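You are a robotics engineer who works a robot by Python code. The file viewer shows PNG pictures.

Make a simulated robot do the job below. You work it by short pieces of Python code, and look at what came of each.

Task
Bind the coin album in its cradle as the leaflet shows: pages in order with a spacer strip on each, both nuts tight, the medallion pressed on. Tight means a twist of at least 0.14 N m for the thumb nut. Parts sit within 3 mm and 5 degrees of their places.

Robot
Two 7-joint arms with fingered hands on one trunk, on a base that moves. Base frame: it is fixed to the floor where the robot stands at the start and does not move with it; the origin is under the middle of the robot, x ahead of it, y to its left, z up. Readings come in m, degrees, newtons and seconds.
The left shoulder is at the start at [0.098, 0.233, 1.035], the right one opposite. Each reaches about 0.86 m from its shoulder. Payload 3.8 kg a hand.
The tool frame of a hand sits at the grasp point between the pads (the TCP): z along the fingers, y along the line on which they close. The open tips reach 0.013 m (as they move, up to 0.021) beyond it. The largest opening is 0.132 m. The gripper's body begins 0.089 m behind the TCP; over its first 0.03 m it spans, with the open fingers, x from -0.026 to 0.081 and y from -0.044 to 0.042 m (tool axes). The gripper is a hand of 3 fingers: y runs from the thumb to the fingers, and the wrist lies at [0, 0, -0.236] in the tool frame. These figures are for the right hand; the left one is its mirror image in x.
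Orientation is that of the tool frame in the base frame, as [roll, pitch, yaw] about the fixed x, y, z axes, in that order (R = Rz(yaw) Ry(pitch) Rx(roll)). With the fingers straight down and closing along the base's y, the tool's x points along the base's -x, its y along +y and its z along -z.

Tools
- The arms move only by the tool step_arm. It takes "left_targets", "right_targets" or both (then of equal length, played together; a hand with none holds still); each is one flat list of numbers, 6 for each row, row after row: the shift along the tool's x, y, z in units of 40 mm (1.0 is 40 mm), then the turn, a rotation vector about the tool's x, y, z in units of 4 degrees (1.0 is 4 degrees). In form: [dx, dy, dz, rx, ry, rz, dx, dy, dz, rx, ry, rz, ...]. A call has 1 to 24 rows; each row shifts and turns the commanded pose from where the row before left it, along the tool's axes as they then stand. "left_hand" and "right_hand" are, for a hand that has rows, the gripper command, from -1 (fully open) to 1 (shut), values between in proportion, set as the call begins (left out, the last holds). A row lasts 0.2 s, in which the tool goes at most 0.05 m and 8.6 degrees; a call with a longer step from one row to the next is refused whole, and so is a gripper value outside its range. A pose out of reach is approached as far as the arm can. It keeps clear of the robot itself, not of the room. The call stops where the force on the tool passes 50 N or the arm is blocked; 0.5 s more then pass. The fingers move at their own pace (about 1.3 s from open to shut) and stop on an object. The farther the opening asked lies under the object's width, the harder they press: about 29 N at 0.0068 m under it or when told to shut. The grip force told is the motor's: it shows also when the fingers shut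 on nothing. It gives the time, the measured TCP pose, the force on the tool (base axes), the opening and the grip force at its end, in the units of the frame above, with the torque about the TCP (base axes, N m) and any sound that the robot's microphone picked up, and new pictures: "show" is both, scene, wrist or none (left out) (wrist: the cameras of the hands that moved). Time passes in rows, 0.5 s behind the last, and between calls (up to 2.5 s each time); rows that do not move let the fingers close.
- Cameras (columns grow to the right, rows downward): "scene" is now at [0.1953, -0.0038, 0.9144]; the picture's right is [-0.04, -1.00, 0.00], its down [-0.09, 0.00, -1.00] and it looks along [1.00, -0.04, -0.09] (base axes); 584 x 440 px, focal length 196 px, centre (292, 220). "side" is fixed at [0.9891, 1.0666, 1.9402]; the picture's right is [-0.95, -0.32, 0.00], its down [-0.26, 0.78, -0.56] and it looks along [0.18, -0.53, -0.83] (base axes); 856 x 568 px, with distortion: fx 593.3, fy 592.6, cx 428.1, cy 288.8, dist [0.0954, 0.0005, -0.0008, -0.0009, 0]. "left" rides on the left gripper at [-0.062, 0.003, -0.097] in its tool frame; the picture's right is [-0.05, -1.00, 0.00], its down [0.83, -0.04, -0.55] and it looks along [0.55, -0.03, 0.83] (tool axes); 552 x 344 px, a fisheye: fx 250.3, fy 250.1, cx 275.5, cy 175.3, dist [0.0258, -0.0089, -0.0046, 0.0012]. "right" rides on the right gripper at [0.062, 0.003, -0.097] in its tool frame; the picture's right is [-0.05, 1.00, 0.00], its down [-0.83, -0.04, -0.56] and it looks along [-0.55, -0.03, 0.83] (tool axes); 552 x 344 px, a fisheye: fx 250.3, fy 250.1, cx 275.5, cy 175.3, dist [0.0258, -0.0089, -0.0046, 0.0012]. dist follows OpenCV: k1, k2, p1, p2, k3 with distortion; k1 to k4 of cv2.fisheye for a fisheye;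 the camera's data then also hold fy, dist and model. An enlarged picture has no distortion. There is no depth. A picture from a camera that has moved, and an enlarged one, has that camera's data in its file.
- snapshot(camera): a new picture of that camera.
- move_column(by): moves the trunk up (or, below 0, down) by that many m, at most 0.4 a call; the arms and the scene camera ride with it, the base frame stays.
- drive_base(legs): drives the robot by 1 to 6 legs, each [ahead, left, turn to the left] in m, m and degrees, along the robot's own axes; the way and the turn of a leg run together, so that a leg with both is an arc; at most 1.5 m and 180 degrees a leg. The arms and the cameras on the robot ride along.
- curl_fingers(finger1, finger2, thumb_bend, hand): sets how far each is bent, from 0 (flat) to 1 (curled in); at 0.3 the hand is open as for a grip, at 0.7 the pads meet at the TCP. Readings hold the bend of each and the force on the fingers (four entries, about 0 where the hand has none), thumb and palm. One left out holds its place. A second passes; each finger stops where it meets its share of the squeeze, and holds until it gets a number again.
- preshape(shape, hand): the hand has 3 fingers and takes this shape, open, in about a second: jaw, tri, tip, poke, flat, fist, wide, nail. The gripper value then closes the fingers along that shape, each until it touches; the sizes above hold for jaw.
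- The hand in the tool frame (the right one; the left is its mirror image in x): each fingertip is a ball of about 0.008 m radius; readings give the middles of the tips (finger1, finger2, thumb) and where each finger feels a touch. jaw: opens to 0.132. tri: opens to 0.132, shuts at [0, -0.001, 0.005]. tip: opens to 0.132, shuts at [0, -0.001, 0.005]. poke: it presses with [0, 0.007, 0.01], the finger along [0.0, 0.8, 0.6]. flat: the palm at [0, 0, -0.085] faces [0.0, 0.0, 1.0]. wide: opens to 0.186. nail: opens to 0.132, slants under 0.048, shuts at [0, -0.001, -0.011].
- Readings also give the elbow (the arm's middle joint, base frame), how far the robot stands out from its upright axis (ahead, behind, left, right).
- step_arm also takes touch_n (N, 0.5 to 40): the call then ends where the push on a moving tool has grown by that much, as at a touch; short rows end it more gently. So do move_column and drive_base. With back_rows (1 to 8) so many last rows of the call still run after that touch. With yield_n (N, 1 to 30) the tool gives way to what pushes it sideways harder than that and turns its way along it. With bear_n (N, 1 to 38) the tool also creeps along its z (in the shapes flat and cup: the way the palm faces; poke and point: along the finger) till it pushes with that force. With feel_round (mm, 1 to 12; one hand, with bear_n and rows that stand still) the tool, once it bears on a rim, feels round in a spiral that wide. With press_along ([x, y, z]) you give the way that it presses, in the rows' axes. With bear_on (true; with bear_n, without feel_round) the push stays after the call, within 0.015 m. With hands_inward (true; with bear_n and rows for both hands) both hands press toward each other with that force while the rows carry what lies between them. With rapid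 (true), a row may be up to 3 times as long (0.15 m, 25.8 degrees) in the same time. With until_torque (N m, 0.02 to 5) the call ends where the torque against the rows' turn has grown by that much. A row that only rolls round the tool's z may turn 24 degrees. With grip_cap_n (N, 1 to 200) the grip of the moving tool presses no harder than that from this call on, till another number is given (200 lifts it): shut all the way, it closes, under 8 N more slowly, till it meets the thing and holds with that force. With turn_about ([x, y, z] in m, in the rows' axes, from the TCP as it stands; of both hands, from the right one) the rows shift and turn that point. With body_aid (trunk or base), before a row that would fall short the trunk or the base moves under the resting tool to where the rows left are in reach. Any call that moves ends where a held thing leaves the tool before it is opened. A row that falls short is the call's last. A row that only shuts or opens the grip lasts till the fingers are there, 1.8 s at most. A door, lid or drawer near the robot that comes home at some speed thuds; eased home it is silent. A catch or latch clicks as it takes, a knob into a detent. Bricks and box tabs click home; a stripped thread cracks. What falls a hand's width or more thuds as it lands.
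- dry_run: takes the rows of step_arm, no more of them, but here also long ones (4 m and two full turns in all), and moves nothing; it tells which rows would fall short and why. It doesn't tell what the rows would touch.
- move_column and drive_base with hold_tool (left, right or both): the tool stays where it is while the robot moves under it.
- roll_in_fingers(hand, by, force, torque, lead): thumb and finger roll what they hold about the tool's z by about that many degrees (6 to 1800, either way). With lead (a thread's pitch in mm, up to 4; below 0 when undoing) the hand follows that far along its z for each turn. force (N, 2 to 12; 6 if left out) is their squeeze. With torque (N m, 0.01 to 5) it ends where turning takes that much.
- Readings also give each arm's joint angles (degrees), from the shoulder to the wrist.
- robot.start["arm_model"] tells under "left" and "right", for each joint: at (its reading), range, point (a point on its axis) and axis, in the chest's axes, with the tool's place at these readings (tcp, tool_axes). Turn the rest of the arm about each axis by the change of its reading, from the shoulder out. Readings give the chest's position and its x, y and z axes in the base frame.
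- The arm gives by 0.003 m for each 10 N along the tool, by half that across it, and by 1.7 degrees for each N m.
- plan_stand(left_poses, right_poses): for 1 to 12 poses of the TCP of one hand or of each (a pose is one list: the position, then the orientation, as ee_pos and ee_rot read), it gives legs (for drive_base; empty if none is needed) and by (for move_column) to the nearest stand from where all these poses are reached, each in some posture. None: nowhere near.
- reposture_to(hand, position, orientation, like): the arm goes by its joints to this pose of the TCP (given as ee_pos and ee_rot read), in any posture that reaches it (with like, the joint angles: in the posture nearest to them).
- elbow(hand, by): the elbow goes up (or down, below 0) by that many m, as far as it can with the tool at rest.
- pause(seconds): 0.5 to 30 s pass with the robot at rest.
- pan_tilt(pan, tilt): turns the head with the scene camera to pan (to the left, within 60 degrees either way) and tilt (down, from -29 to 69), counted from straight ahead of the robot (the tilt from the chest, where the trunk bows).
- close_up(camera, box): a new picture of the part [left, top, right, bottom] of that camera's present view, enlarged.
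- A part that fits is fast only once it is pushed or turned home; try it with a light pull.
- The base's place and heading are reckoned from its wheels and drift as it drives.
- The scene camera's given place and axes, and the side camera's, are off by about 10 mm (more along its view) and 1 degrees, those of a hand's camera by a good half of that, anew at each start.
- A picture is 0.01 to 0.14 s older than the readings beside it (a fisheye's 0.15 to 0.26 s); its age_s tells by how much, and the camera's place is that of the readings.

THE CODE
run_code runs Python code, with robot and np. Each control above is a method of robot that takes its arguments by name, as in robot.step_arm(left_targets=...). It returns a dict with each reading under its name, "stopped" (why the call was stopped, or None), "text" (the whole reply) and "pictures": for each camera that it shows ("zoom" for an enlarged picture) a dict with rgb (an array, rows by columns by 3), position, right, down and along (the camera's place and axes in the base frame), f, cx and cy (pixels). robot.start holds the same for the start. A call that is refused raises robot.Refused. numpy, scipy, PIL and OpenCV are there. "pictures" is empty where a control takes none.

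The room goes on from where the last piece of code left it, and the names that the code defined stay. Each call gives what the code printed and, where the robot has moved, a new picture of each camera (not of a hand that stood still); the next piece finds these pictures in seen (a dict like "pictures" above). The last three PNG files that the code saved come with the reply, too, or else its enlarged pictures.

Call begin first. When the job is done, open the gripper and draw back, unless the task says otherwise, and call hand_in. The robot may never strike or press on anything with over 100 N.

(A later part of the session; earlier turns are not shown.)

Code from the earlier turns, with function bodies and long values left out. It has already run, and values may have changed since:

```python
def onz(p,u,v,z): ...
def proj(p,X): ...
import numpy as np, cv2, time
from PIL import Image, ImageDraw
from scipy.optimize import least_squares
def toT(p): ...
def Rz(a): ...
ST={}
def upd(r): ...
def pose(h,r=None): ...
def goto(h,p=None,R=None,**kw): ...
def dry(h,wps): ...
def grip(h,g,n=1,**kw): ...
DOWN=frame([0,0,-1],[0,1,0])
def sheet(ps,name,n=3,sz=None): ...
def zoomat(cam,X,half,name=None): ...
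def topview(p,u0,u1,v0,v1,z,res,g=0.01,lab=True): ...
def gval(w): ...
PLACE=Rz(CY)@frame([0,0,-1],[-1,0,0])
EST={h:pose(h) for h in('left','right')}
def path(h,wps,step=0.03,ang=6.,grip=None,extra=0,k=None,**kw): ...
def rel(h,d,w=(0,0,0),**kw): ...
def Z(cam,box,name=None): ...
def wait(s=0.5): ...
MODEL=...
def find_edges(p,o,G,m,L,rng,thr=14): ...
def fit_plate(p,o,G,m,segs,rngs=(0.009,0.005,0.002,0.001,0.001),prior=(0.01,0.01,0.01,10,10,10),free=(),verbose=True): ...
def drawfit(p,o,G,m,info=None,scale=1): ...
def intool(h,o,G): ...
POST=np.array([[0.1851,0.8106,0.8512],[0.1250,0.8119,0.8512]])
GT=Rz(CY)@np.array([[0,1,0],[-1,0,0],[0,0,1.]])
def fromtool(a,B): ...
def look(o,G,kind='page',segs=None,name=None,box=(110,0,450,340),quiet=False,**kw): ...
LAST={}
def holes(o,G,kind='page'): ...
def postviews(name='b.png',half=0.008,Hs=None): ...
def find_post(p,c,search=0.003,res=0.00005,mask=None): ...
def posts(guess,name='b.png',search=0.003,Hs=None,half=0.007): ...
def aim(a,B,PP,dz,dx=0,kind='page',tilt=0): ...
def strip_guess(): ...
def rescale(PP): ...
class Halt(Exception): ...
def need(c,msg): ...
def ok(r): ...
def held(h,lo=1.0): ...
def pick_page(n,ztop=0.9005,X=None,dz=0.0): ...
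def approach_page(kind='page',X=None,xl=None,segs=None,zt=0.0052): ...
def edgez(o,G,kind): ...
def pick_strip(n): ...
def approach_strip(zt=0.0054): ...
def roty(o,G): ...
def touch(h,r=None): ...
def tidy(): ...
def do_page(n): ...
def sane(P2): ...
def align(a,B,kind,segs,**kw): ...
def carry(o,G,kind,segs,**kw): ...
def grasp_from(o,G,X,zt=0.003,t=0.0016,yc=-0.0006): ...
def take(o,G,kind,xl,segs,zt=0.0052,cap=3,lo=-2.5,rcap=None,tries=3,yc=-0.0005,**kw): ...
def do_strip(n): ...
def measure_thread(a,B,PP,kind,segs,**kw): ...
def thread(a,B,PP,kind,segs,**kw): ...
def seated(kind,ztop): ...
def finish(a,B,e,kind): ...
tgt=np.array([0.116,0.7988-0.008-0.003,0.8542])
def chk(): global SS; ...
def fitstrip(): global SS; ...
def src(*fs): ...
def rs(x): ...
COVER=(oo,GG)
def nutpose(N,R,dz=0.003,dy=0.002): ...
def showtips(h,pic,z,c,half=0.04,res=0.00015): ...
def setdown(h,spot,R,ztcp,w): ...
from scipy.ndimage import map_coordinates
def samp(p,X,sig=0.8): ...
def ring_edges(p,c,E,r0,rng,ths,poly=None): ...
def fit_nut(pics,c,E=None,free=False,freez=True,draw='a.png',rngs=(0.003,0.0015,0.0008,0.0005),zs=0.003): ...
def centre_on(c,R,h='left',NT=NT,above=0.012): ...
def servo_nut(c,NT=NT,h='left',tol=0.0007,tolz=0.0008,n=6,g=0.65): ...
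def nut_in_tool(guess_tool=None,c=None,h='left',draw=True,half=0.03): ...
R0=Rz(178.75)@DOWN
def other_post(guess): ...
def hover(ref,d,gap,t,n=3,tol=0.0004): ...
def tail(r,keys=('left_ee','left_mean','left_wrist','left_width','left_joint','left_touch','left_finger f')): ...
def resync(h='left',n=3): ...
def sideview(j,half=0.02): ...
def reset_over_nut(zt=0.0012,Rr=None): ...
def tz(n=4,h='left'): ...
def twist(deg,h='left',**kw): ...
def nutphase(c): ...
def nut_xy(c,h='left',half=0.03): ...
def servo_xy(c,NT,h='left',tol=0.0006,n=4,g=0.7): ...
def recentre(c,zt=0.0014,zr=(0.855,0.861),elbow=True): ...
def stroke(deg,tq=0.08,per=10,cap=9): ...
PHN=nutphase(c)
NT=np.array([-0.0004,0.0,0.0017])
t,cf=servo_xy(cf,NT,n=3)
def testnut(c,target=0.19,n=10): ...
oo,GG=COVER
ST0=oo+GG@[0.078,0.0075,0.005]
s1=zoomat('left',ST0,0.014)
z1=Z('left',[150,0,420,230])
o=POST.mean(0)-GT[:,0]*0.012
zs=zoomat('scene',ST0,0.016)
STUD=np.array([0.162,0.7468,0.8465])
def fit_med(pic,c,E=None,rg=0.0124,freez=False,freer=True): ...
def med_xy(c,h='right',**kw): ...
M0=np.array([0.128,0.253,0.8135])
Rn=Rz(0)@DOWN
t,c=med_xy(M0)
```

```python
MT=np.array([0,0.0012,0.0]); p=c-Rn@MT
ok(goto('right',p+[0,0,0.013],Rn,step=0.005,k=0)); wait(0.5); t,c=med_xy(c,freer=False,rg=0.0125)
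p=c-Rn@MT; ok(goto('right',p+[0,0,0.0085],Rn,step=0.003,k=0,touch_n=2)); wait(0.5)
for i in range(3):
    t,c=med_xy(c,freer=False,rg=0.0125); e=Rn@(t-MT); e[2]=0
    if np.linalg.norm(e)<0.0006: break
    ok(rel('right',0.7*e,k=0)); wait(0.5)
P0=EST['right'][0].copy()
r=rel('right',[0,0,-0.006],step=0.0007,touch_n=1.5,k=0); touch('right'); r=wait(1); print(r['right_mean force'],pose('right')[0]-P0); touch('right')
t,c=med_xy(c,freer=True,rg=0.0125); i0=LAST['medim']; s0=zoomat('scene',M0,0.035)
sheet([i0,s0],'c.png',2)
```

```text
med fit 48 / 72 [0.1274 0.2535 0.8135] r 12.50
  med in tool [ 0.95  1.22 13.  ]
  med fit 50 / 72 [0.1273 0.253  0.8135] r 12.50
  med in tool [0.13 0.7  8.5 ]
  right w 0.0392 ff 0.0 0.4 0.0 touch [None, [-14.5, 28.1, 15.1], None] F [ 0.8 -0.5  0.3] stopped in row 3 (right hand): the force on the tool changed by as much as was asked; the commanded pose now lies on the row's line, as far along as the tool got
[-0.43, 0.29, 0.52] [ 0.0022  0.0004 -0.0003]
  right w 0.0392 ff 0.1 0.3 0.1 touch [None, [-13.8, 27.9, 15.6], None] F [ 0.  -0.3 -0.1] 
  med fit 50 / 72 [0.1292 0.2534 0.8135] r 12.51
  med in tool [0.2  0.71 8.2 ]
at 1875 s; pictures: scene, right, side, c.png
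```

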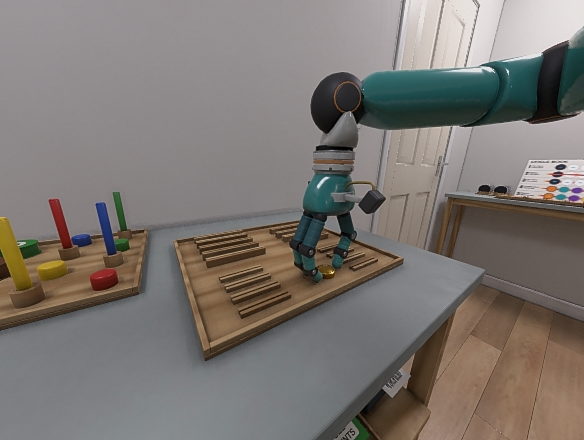

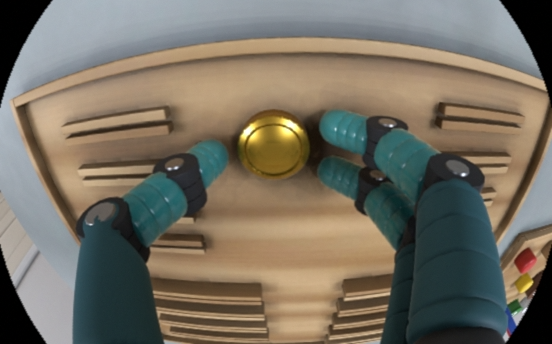

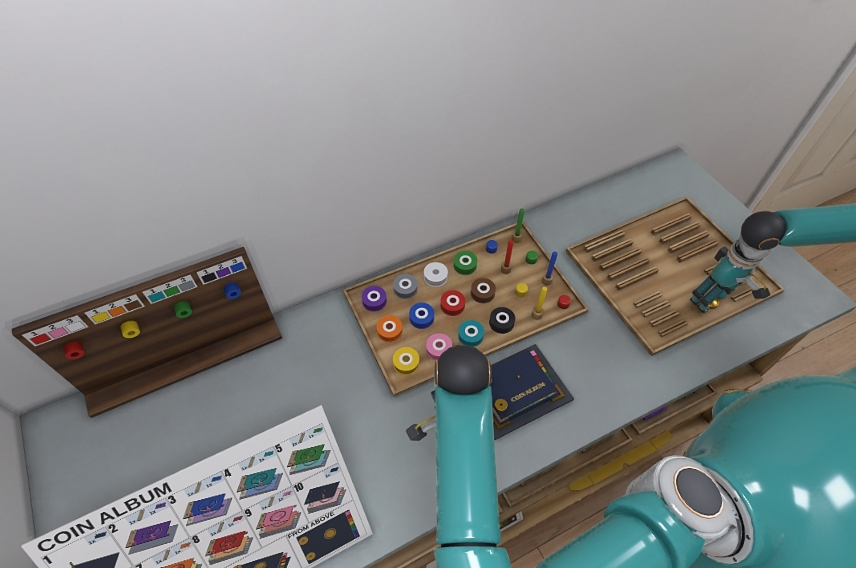

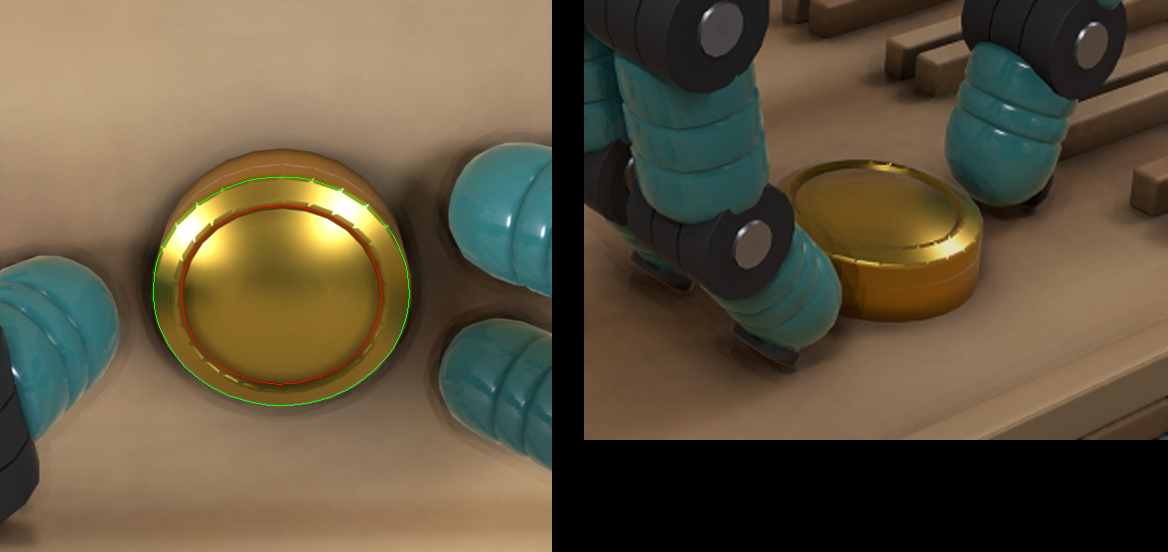

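```python
grip('right',1,2,grip_cap_n=5); wait(1.5); touch('right'); print(ST['r']['right_fingertips'])
t,c=med_xy(c,freer=False,rg=0.0125,freez=True); s0=zoomat('scene',M0,0.035)
if held('right',1.5):
    ok(rel('right',[0,0,0.006],step=0.002,k=0))
    for i in range(3):
        wait(2); touch('right'); t,c=med_xy(EST['right'][0]+EST['right'][1]@t,freer=False,rg=0.0125,freez=True)
sheet([s0,zoomat('scene',M0,0.035),LAST['medim']],'c.png',2)
```

```text
right w 0.0247 ff 1.8 1.7 3.4 touch [[8.8, 17.4, 6.3], [-7.1, 16.5, 6.2], [0.3, -12.6, 6.8]] F [ 0.5 -0.2  0.3] 
[[0.0124, 0.0229, 0.0054], [-0.0122, 0.0208, 0.0045], [-0.0003, -0.0203, 0.0044]]
  med fit 49 / 68 [0.1286 0.2558 0.8143] r 12.50
  med in tool [0.84 3.15 7.42]
  right w 0.0247 ff 1.7 1.7 3.4 touch [[8.4, 17.7, 6.1], [-6.7, 16.0, 6.0], [0.8, -12.3, 5.6]] F [-0.6  0.7 -0.4] 
  med fit 50 / 64 [0.1285 0.2558 0.8205] r 12.50
  med in tool [0.96 3.13 7.19]
  right w 0.0247 ff 1.7 1.7 3.5 touch [[8.0, 17.1, 5.9], [-7.0, 16.3, 5.6], [0.8, -13.1, 5.3]] F [ 0.1 -0.2  0.4] 
  med fit 51 / 61 [0.1284 0.2558 0.8206] r 12.50
  med in tool [1.   3.16 7.13]
  right w 0.0247 ff 1.9 1.7 3.4 touch [[7.5, 17.3, 6.5], [-6.9, 16.4, 6.2], [0.5, -12.7, 6.5]] F [0.4 0.  0.1] 
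  med fit 50 / 63 [0.1285 0.2558 0.8205] r 12.50
  med in tool [0.96 3.13 7.21]
at 1884 s; pictures: scene, right, side, c.png
```

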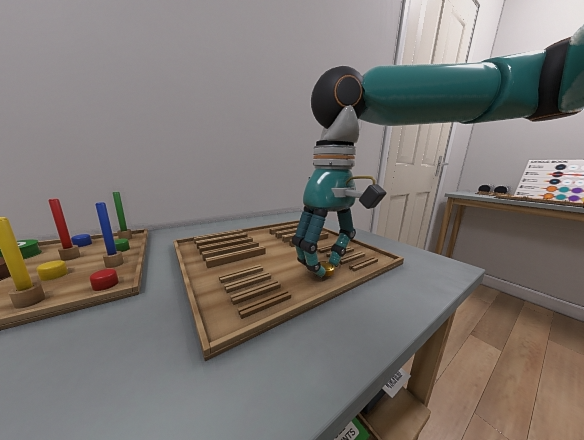

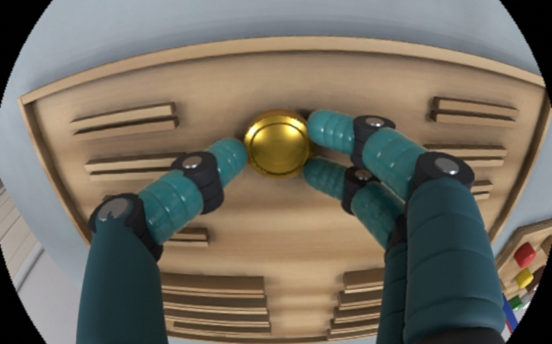

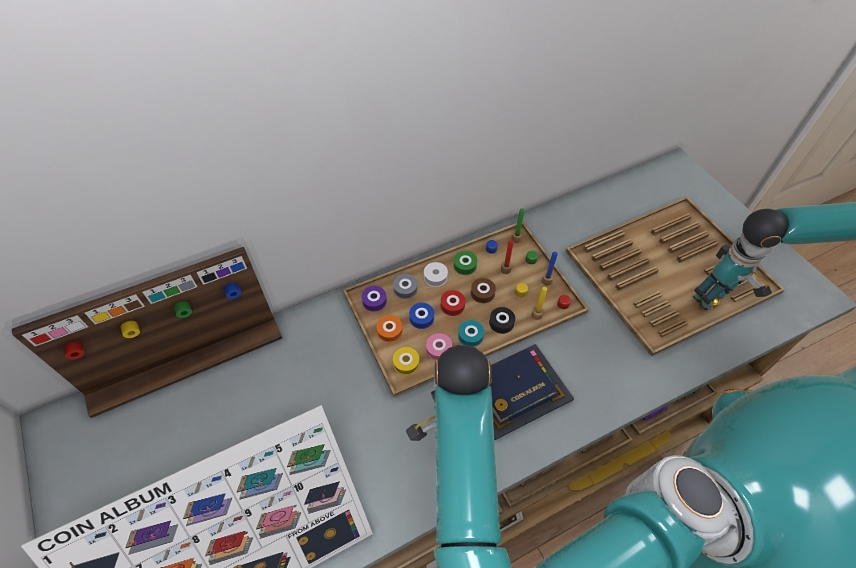

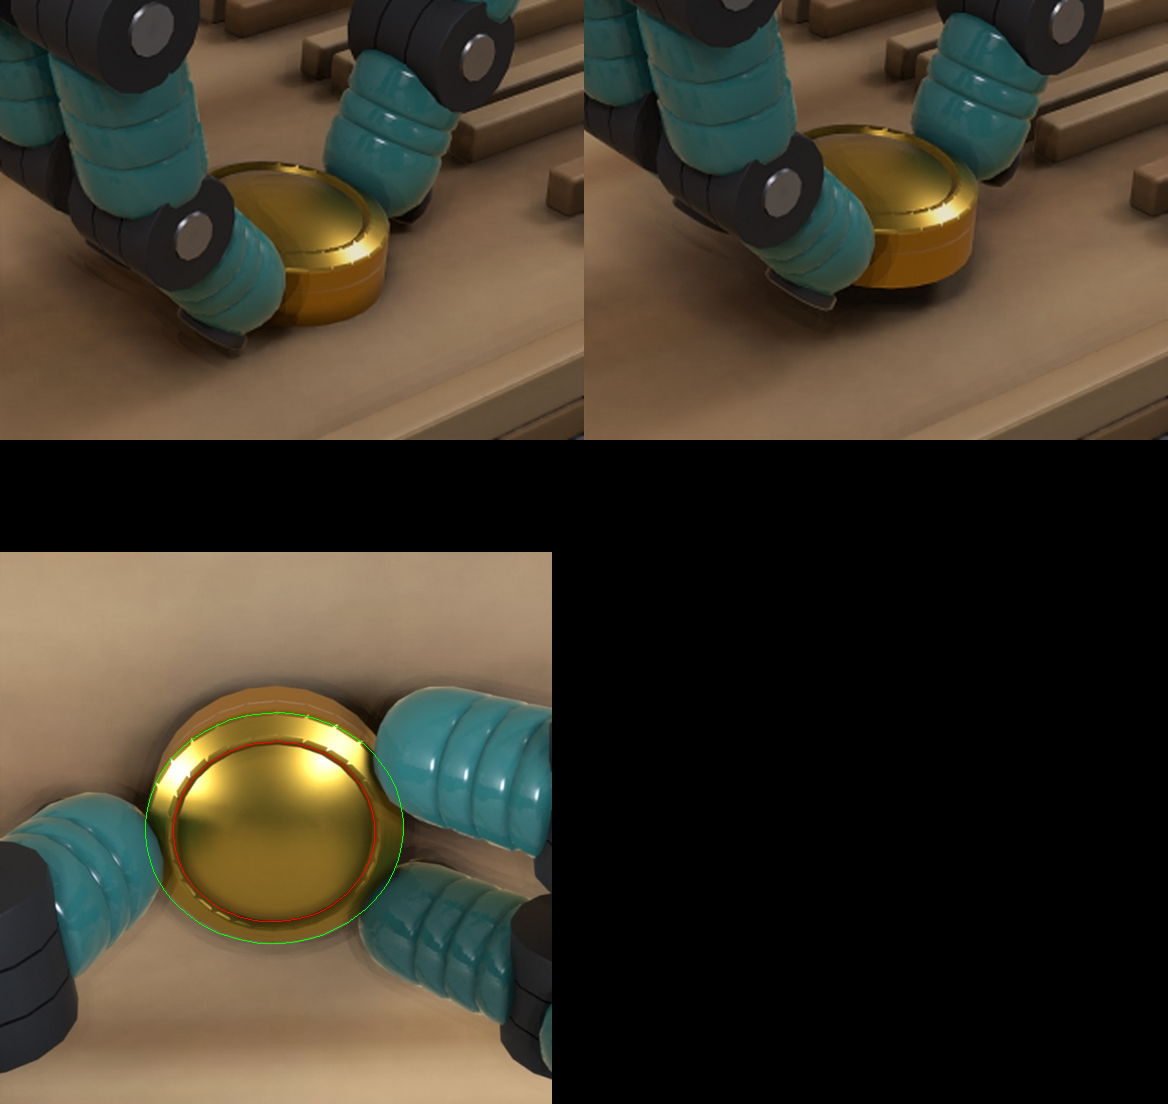

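```python
Rm=Rz(49)@DOWN; TM=t.copy()
ok(path('right',[([0.13,0.255,0.842],Rn),([0.14,0.45,0.842],Rz(25)@DOWN),([0.15,0.60,0.845],Rm)],step=0.012,ang=3)); touch('right'); need(held('right',1.5),'lost')
upd(robot.pan_tilt(pan=40,tilt=18))
ok(path('right',[([0.15,0.62,0.885],Rm),(STUD+[0.006,0.006,0.058],Rm)],step=0.012,ang=3)); resync('right',1); touch('right'); need(held('right',1.5),'lost')
P,R=EST['right']; t,c=med_xy(P+R@TM,freer=False,rg=0.0125,freez=True)
s1=zoomat('right',STUD,0.014)
sheet([LAST['medim'],topview(s1,STUD[0]-0.01,STUD[0]+0.01,STUD[1]-0.01,STUD[1]+0.01,STUD[2],0.00004,g=0.002),zoomat('scene',STUD+[0,0,0.025],0.05)],'c.png',2); print(ST['r']['right_joint angles'])
```

```text
right w 0.0247 ff 1.7 1.7 3.2 touch [[8.6, 17.1, 6.4], [-6.9, 16.9, 6.3], [0.9, -12.7, 5.1]] F [-0.3  0.6 -0.6] 
  pose [0.1696 0.7518 0.9028] spread [0. 0. 0.] yaw 48.6
  right w 0.0247 ff 1.9 1.7 3.1 touch [[7.8, 17.0, 5.0], [-6.8, 15.8, 6.6], [0.6, -13.3, 5.9]] F [-0.6  0.4  0.1] 
  med fit 41 / 70 [0.1669 0.7534 0.8948] r 12.50
  med in tool [0.59 3.05 7.94]
[118.4, -2.2, -63.0, 54.3, 81.5, -97.8, -58.4]
at 1898 s; pictures: scene, right, side, c.png
```

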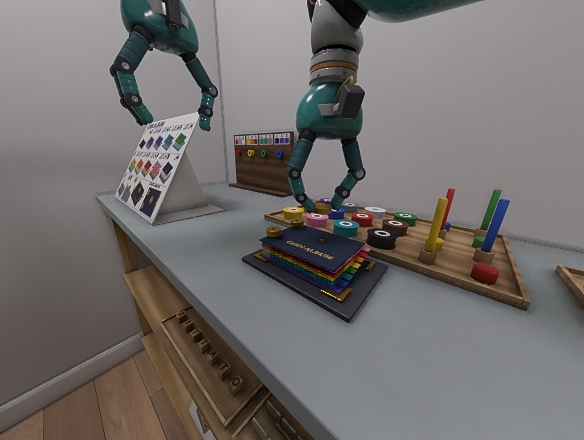

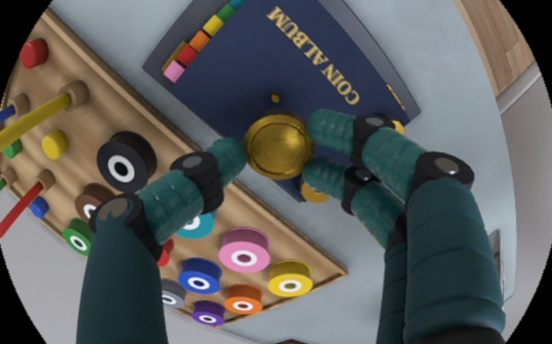

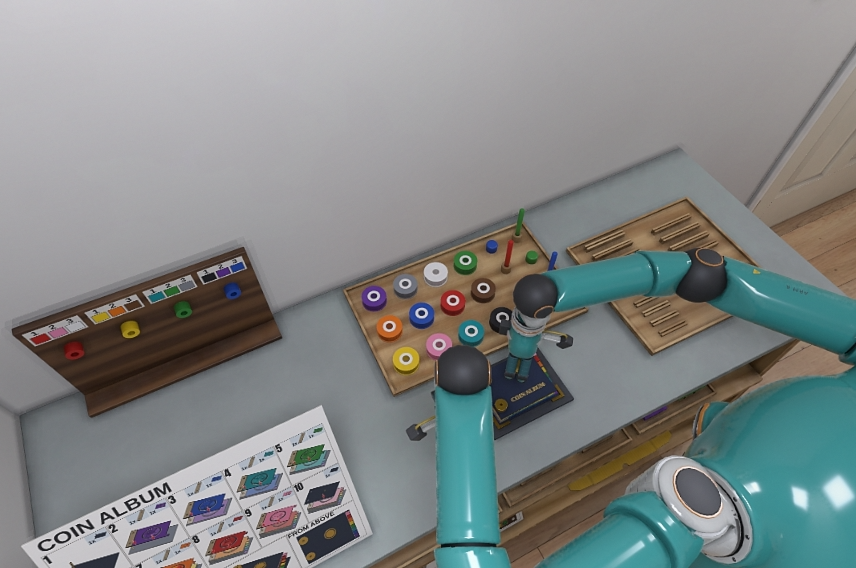

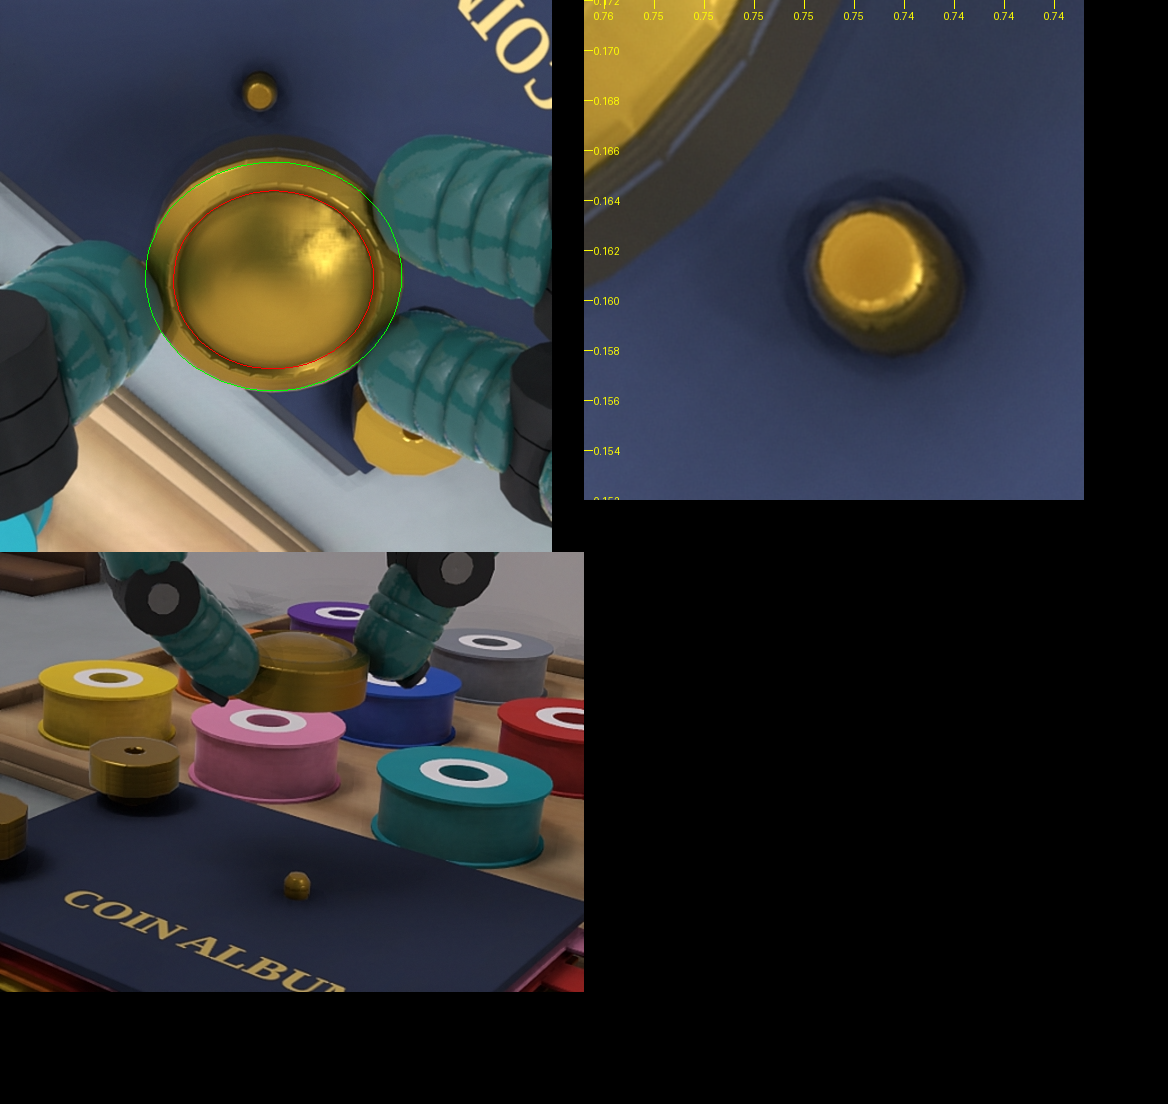

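```python
SEGR=[('r',-0.048,0.048),('b',0.035,0.127),('t',0.095,0.127)]
def coverfit(o,G,name=None,segs=SEGR,prior=(0.003,0.003,0.003,0.4,0.4,1.0)):
    zr=zoomat('right',o+G@[0.095,-0.01,0],0.085)
    o,G,info=fit_plate(zr,o,G,MODEL['cover'],segs,rngs=(0.004,0.002,0.001,0.001),prior=prior)
    if name: drawfit(zr,o,G,MODEL['cover'],info,1.5).save(name)
    return o,G
oc,Gc=coverfit(COVER[0]+[0,0,0.0012],Rz(-1.4-90+90)@np.array([[0,1,0],[-1,0,0],[0,0,1.]]),'a.png'); print(oc,Gc)
SR=np.array([0.16152,0.7454,0.8465]); o_,d_=s1['position'],SR-s1['position']; nz=Gc[:,2]
SR2=o_+d_*((0.0055-nz@(o_-oc))/(nz@d_)); SL=Gc.T@(SR2-oc); print('stud',SR2,'in cover',SL*1000)
P,R=EST['right']; tgt=SR2+[0,0,0.0075+0.003]
ok(path('right',[(tgt-R@TM+[0,0,0.02],None),(tgt-R@TM,None)],step=0.008,k=0,touch_n=2)); wait(0.5); touch('right')
oc,Gc=coverfit(oc,Gc,'b.png'); P,R=EST['right']; print('med - stud',np.round((P+R@TM-oc-Gc@SL)*1000,2))
t,c=med_xy(P+R@TM,freer=False,rg=0.0125)
sheet([LAST['medim'],zoomat('scene',STUD+[0,0,0.005],0.025)],'c.png',2)
```

```text
Traceback (most recent call last):
  File "code146", line 7, in <module>
    oc,Gc=coverfit(COVER[0]+[0,0,0.0012],Rz(-1.4-90+90)@np.array([[0,1,0],[-1,0,0],[0,0,1.]]),'a.png'); print(oc,Gc)
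          ~~~~~~~~^^^^^^^^^^^^^^^^^^^^^^^^^^^^^^^^^^^^^^^^^^^^^^^^^^^^^^^^^^^^^^^^^^^^^^^^^^^^^^^^^^^^
  File "code146", line 4, in coverfit
    o,G,info=fit_plate(zr,o,G,MODEL['cover'],segs,rngs=(0.004,0.002,0.001,0.001),prior=prior)
             ~~~~~~~~~^^^^^^^^^^^^^^^^^^^^^^^^^^^^^^^^^^^^^^^^^^^^^^^^^^^^^^^^^^^^^^^^^^^^^^^
  File "code32", line 43, in fit_plate
    o,G,mm=un(x); L=model_pts(mm,segs,rng<0.003); E=find_edges(p,o,G,mm,L,rng); idx=E[:,0].astype(int); D=rays(p,E[:,1:3]); kind=L[idx,4].astype(int)
                                                    ~~~~~~~~~~^^^^^^^^^^^^^^^^
  File "code32", line 25, in find_edges
    c,uv=samp(p,X@G.T+o); out=[]
    ^^^^
ValueError: too many values to unpack (expected 2)
at 1898 s; pictures: 2863_zoom.png
```

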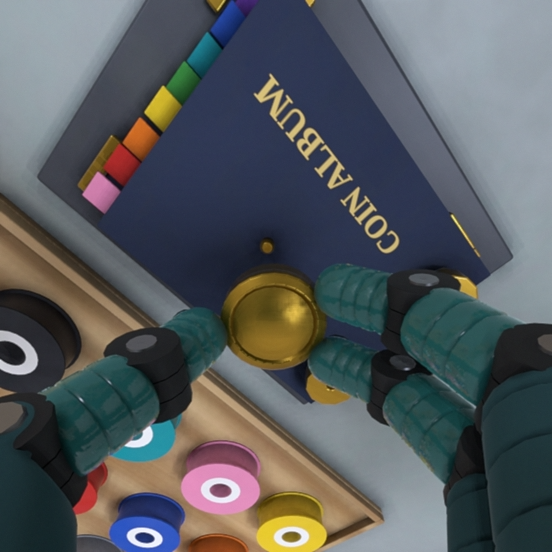

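```python
import linecache
L=linecache.getlines('code32'); print(''.join(L[:26]))
```

```text
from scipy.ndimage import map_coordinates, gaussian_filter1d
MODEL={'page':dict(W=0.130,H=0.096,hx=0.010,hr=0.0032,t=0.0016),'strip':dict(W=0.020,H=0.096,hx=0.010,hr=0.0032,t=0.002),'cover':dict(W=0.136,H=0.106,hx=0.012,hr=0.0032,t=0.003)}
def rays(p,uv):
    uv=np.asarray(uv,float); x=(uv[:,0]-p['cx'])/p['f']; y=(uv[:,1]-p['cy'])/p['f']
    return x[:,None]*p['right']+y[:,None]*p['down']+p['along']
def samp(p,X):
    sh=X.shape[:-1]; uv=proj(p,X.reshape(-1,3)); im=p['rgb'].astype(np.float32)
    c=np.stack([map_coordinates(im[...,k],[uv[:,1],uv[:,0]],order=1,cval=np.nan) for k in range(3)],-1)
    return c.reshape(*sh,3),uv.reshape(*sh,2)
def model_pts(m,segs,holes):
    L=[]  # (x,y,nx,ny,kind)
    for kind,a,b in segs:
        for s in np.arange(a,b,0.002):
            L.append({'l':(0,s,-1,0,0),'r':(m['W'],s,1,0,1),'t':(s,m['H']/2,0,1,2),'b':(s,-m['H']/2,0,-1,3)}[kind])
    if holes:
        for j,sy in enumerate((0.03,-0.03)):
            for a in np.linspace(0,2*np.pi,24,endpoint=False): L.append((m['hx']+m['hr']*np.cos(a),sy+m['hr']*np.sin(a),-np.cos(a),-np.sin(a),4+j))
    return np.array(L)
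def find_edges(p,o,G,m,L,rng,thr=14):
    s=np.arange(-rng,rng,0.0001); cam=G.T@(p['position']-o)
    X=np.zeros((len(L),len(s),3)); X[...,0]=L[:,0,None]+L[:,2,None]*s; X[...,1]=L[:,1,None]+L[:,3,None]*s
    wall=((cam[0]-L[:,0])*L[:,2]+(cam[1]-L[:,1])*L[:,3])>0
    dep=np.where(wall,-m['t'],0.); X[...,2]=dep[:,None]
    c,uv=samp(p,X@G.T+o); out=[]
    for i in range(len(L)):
at 1898 s; pictures: none, as the robot has not moved
```

```python
_samp_new=samp
exec(''.join(L[5:9])); _samp_old=samp
import sys
def samp(p,X,*a):
    return _samp_old(p,X) if sys._getframe(1).f_code.co_name=='find_edges' else _samp_new(p,X,*a)
oc,Gc=coverfit(COVER[0]+[0,0,0.0012],Rz(-1.4)@np.array([[0,1,0],[-1,0,0],[0,0,1.]]),'a.png'); print(oc,Gc)
SR=np.array([0.16152,0.7454,0.8465]); o_,d_=s1['position'],SR-s1['position']; nz=Gc[:,2]
SR2=o_+d_*((0.0055-nz@(o_-oc))/(nz@d_)); SL=Gc.T@(SR2-oc); print('stud',SR2,'in cover',SL*1000)
need(abs(SR2[2]-0.8465)<0.003,'cover height')
P,R=EST['right']; tgt=SR2+[0,0,0.0075+0.003]
ok(path('right',[(tgt-R@TM+[0,0,0.02],None),(tgt-R@TM,None)],step=0.008,k=0,touch_n=2)); wait(0.5); touch('right')
oc,Gc=coverfit(oc,Gc,'b.png'); P,R=EST['right']; print('med - stud',np.round((P+R@TM-oc-Gc@SL)*1000,2))
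t,c=med_xy(P+R@TM,freer=False,rg=0.0125)
sheet([LAST['medim'],zoomat('scene',STUD+[0,0,0.005],0.025)],'c.png',2)
```

```text
Traceback (most recent call last):
  File "code148", line 2, in <module>
    exec(''.join(L[5:9])); _samp_old=samp
    ~~~~^^^^^^^^^^^^^^^^^
  File "<string>", line 1
    return x[:,None]*p['right']+y[:,None]*p['down']+p['along']
IndentationError: unexpected indent
at 1898 s; pictures: none, as the robot has not moved
```

```python
def _samp_old(p,X):
    sh=X.shape[:-1]; uv=proj(p,X.reshape(-1,3)); im=p['rgb'].astype(np.float32)
    c=np.stack([map_coordinates(im[...,k],[uv[:,1],uv[:,0]],order=1,cval=np.nan) for k in range(3)],-1)
    return c.reshape(*sh,3),uv.reshape(*sh,2)
_fe=find_edges
def find_edges(*a,**k):
    global samp
    samp=_samp_old
    try: return _fe(*a,**k)
    finally: samp=_samp_new
oc,Gc=coverfit(COVER[0]+[0,0,0.0012],Rz(-1.4)@np.array([[0,1,0],[-1,0,0],[0,0,1.]]),'a.png'); print(oc,Gc)
SR=np.array([0.16152,0.7454,0.8465]); o_,d_=s1['position'],SR-s1['position']; nz=Gc[:,2]
SR2=o_+d_*((0.0055-nz@(o_-oc))/(nz@d_)); SL=Gc.T@(SR2-oc); print('stud',SR2,'in cover',SL*1000)
need(abs(SR2[2]-0.8465)<0.003,'cover height')
P,R=EST['right']; tgt=SR2+[0,0,0.0075+0.003]
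ok(path('right',[(tgt-R@TM+[0,0,0.02],None),(tgt-R@TM,None)],step=0.008,k=0,touch_n=2)); wait(0.5); touch('right')
oc,Gc=coverfit(oc,Gc,'b.png'); P,R=EST['right']; print('med - stud',np.round((P+R@TM-oc-Gc@SL)*1000,2))
t,c=med_xy(P+R@TM,freer=False,rg=0.0125)
sheet([LAST['medim'],zoomat('scene',STUD+[0,0,0.005],0.025)],'c.png',2)
```

```text
fit: inliers [0, 44, 16, 43, 3, 6] of 158 rms 0.056 d [-0.1  0.9  2.4] [-0.6  0.9  0.7] {}
[0.1554 0.8238 0.8436] [[-0.0117  0.9999  0.0102]
 [-0.9998 -0.0115 -0.0152]
 [-0.0151 -0.0104  0.9998]]
stud [0.1612 0.7451 0.8478] in cover [78.4906  6.6695  5.5   ]
  right w 0.0247 ff 1.8 1.7 3.2 touch [[8.8, 17.4, 6.5], [-8.0, 16.7, 5.9], [0.8, -13.0, 5.5]] F [-0.   0.4  0.7] 
fit: inliers [0, 47, 11, 45, 7, 4] of 158 rms 0.075 d [-0.1 -0.7 -0.3] [-0.9  0.3 -0.1] {}
med - stud [ 0.77 -0.03 11.32]
  med fit 42 / 64 [0.1613 0.7452 0.8583] r 12.50
  med in tool [0.91 3.13 7.21]
at 1900 s; pictures: scene, right, side, a.png, b.png, c.png
```

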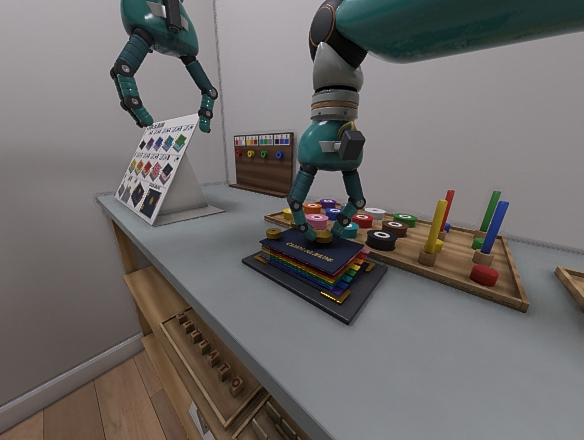

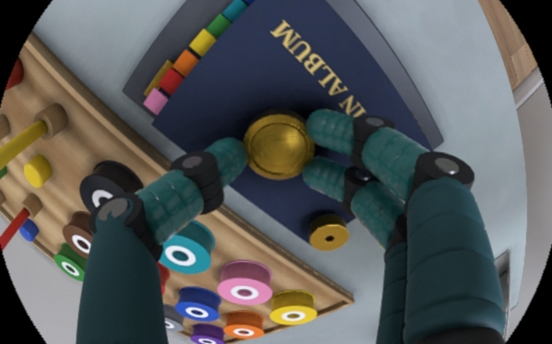

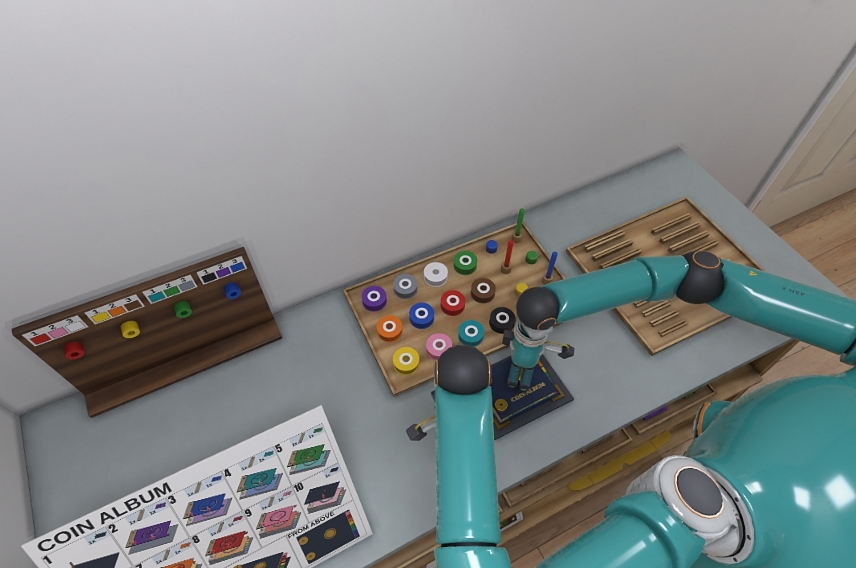

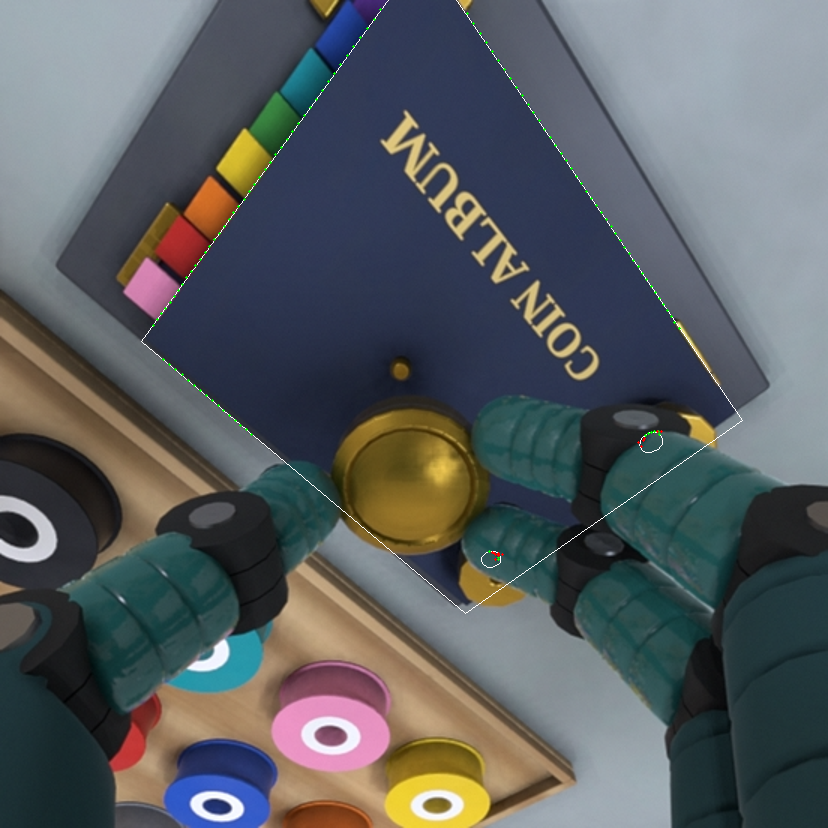

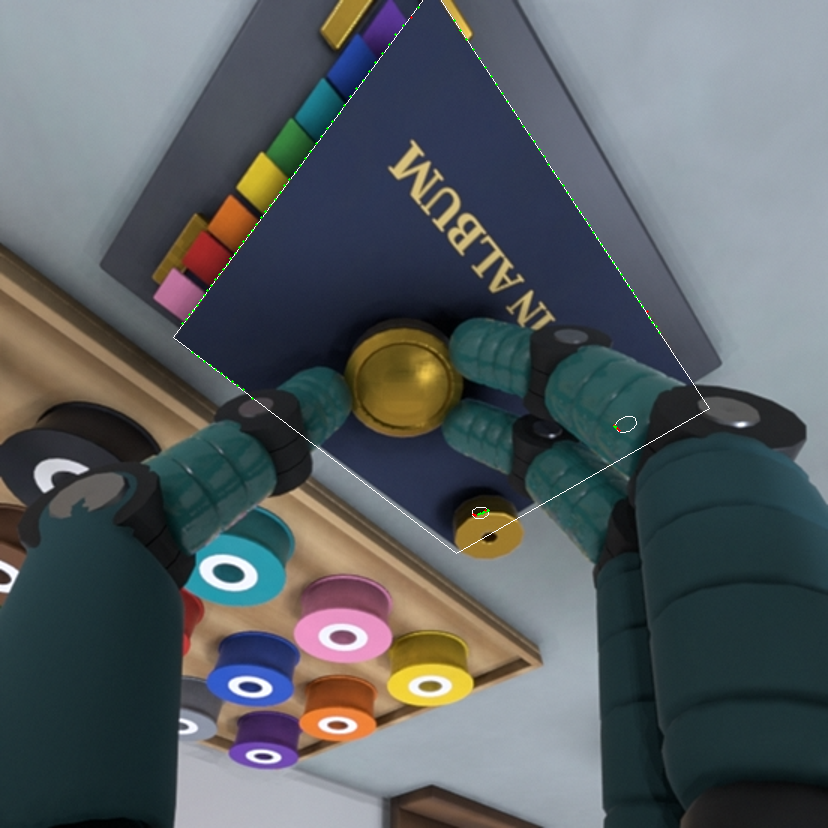

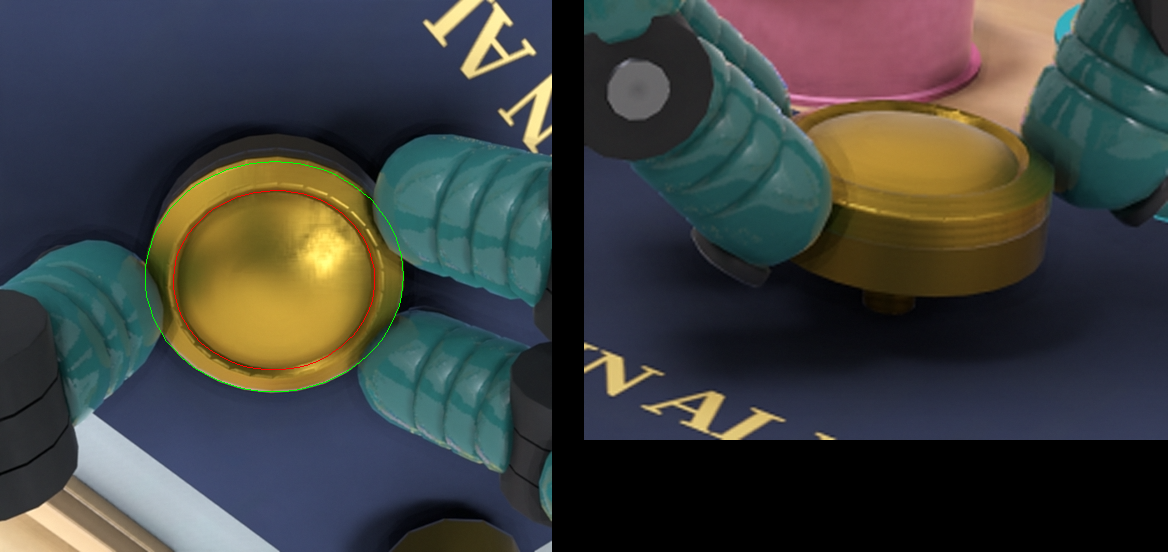

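```python
zs=zoomat('scene',STUD+[0,0,0.005],0.025)
def overlay(zs,uvb,h0,h1,k=2):
    b=onz(zs,*uvb,0.8415); im=Image.fromarray(np.clip(255*(zs['rgb']/255.)**0.7,0,255).astype(np.uint8)).resize((584*k,440*k),Image.BICUBIC); d=ImageDraw.Draw(im); a=np.linspace(0,2*np.pi,73); cs=np.stack([np.cos(a),np.sin(a),0*a],1)
    for rr,h,col in((0.003,0,(255,0,0)),(0.016,h0,(0,255,0)),(0.016,h1,(0,255,255)),(0.0125,h1,(0,255,255))): d.line([tuple(v*k) for v in proj(zs,b+[0,0,h]+rr*cs)],fill=col)
    d.line([tuple(v*k) for v in proj(zs,np.array([b,b+[0,0,0.025]]))],fill=(255,0,0)); return im
overlay(zs,(305,305),0.0085,0.016).save('c.png')
```

```text
at 1900 s; pictures: c.png
```

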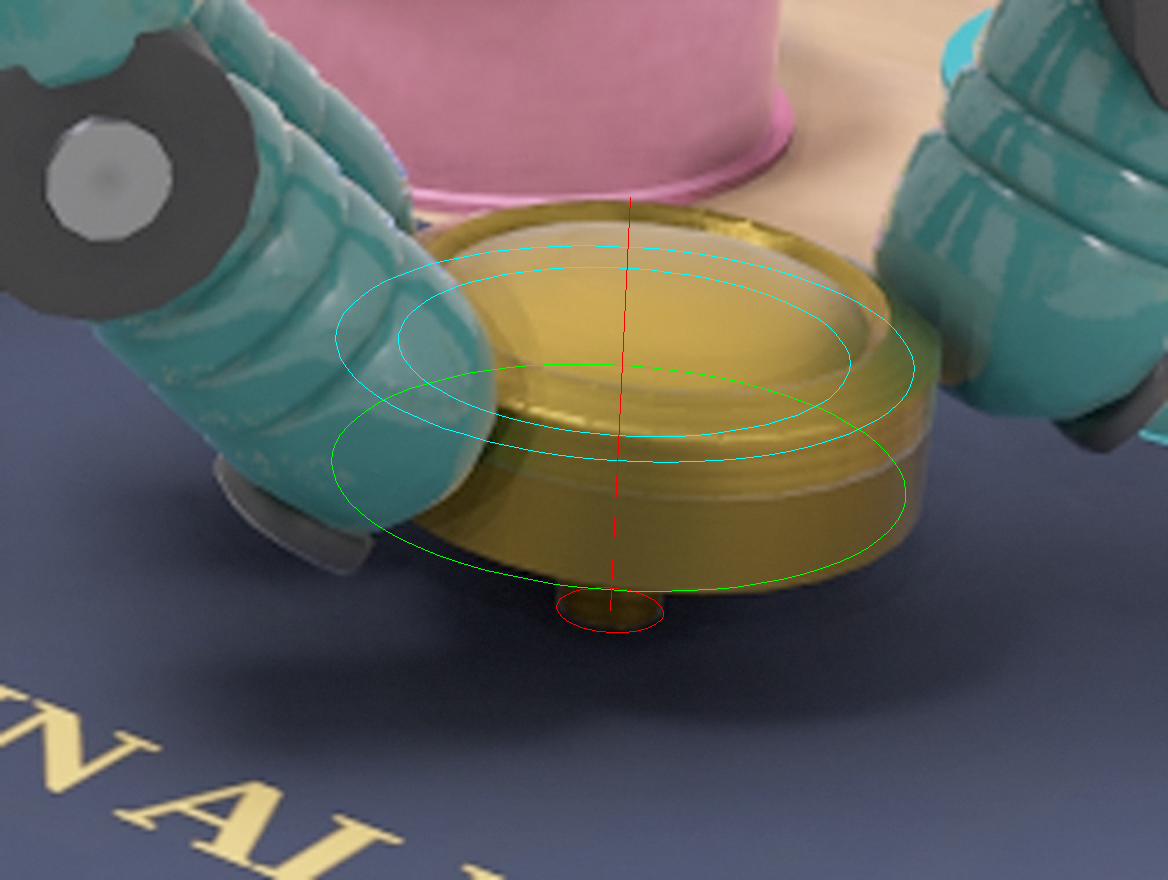

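```python
P0=EST['right'][0].copy(); d=np.array([-0.0006,0.0004,0])
r=path('right',[(P0+d+[0,0,-0.001],None),(P0+d+[0,0,-0.0085],None)],step=0.001,touch_n=2,k=0); touch('right'); print([l for l in r['text'].split('\n') if 'sound' in l]); r=wait(1); print(r['right_mean force'],'moved',np.round((pose('right')[0]-P0)*1000,1)); touch('right')
P,R=EST['right']; t,c=med_xy(P+R@TM,freer=False,rg=0.0125,freez=True); oc,Gc=coverfit(oc,Gc); print('med - stud',np.round((c-oc-Gc@SL)*1000,2))
zs=zoomat('scene',STUD+[0,0,0.005],0.025); overlay(zs,(305,305),0.0,0.009).save('c.png'); LAST['medim'].save('b.png')
```

```text
right w 0.0247 ff 1.8 1.7 3.2 touch [[8.1, 16.9, 5.1], [-6.8, 15.9, 6.5], [0.8, -12.5, 5.7]] F [-0.6 -0.4  0.7] 
[]
[-0.02, 0.11, 0.04] moved [ 0.3  0.8 -7.1]
  right w 0.0247 ff 1.9 1.7 3.2 touch [[8.3, 16.3, 6.2], [-6.9, 16.1, 6.2], [1.3, -13.7, 6.1]] F [-0.3 -0.4  0.1] 
  med fit 43 / 70 [0.161  0.7457 0.8491] r 12.50
  med in tool [0.59 3.03 7.9 ]
fit: inliers [0, 46, 9, 46, 4, 5] of 158 rms 0.084 d [0.9 0.1 0.2] [ 0.4  0.5 -0.2] {}
med - stud [0.81 1.49 2.67]
at 1904 s; pictures: scene, right, side, c.png, b.png
```

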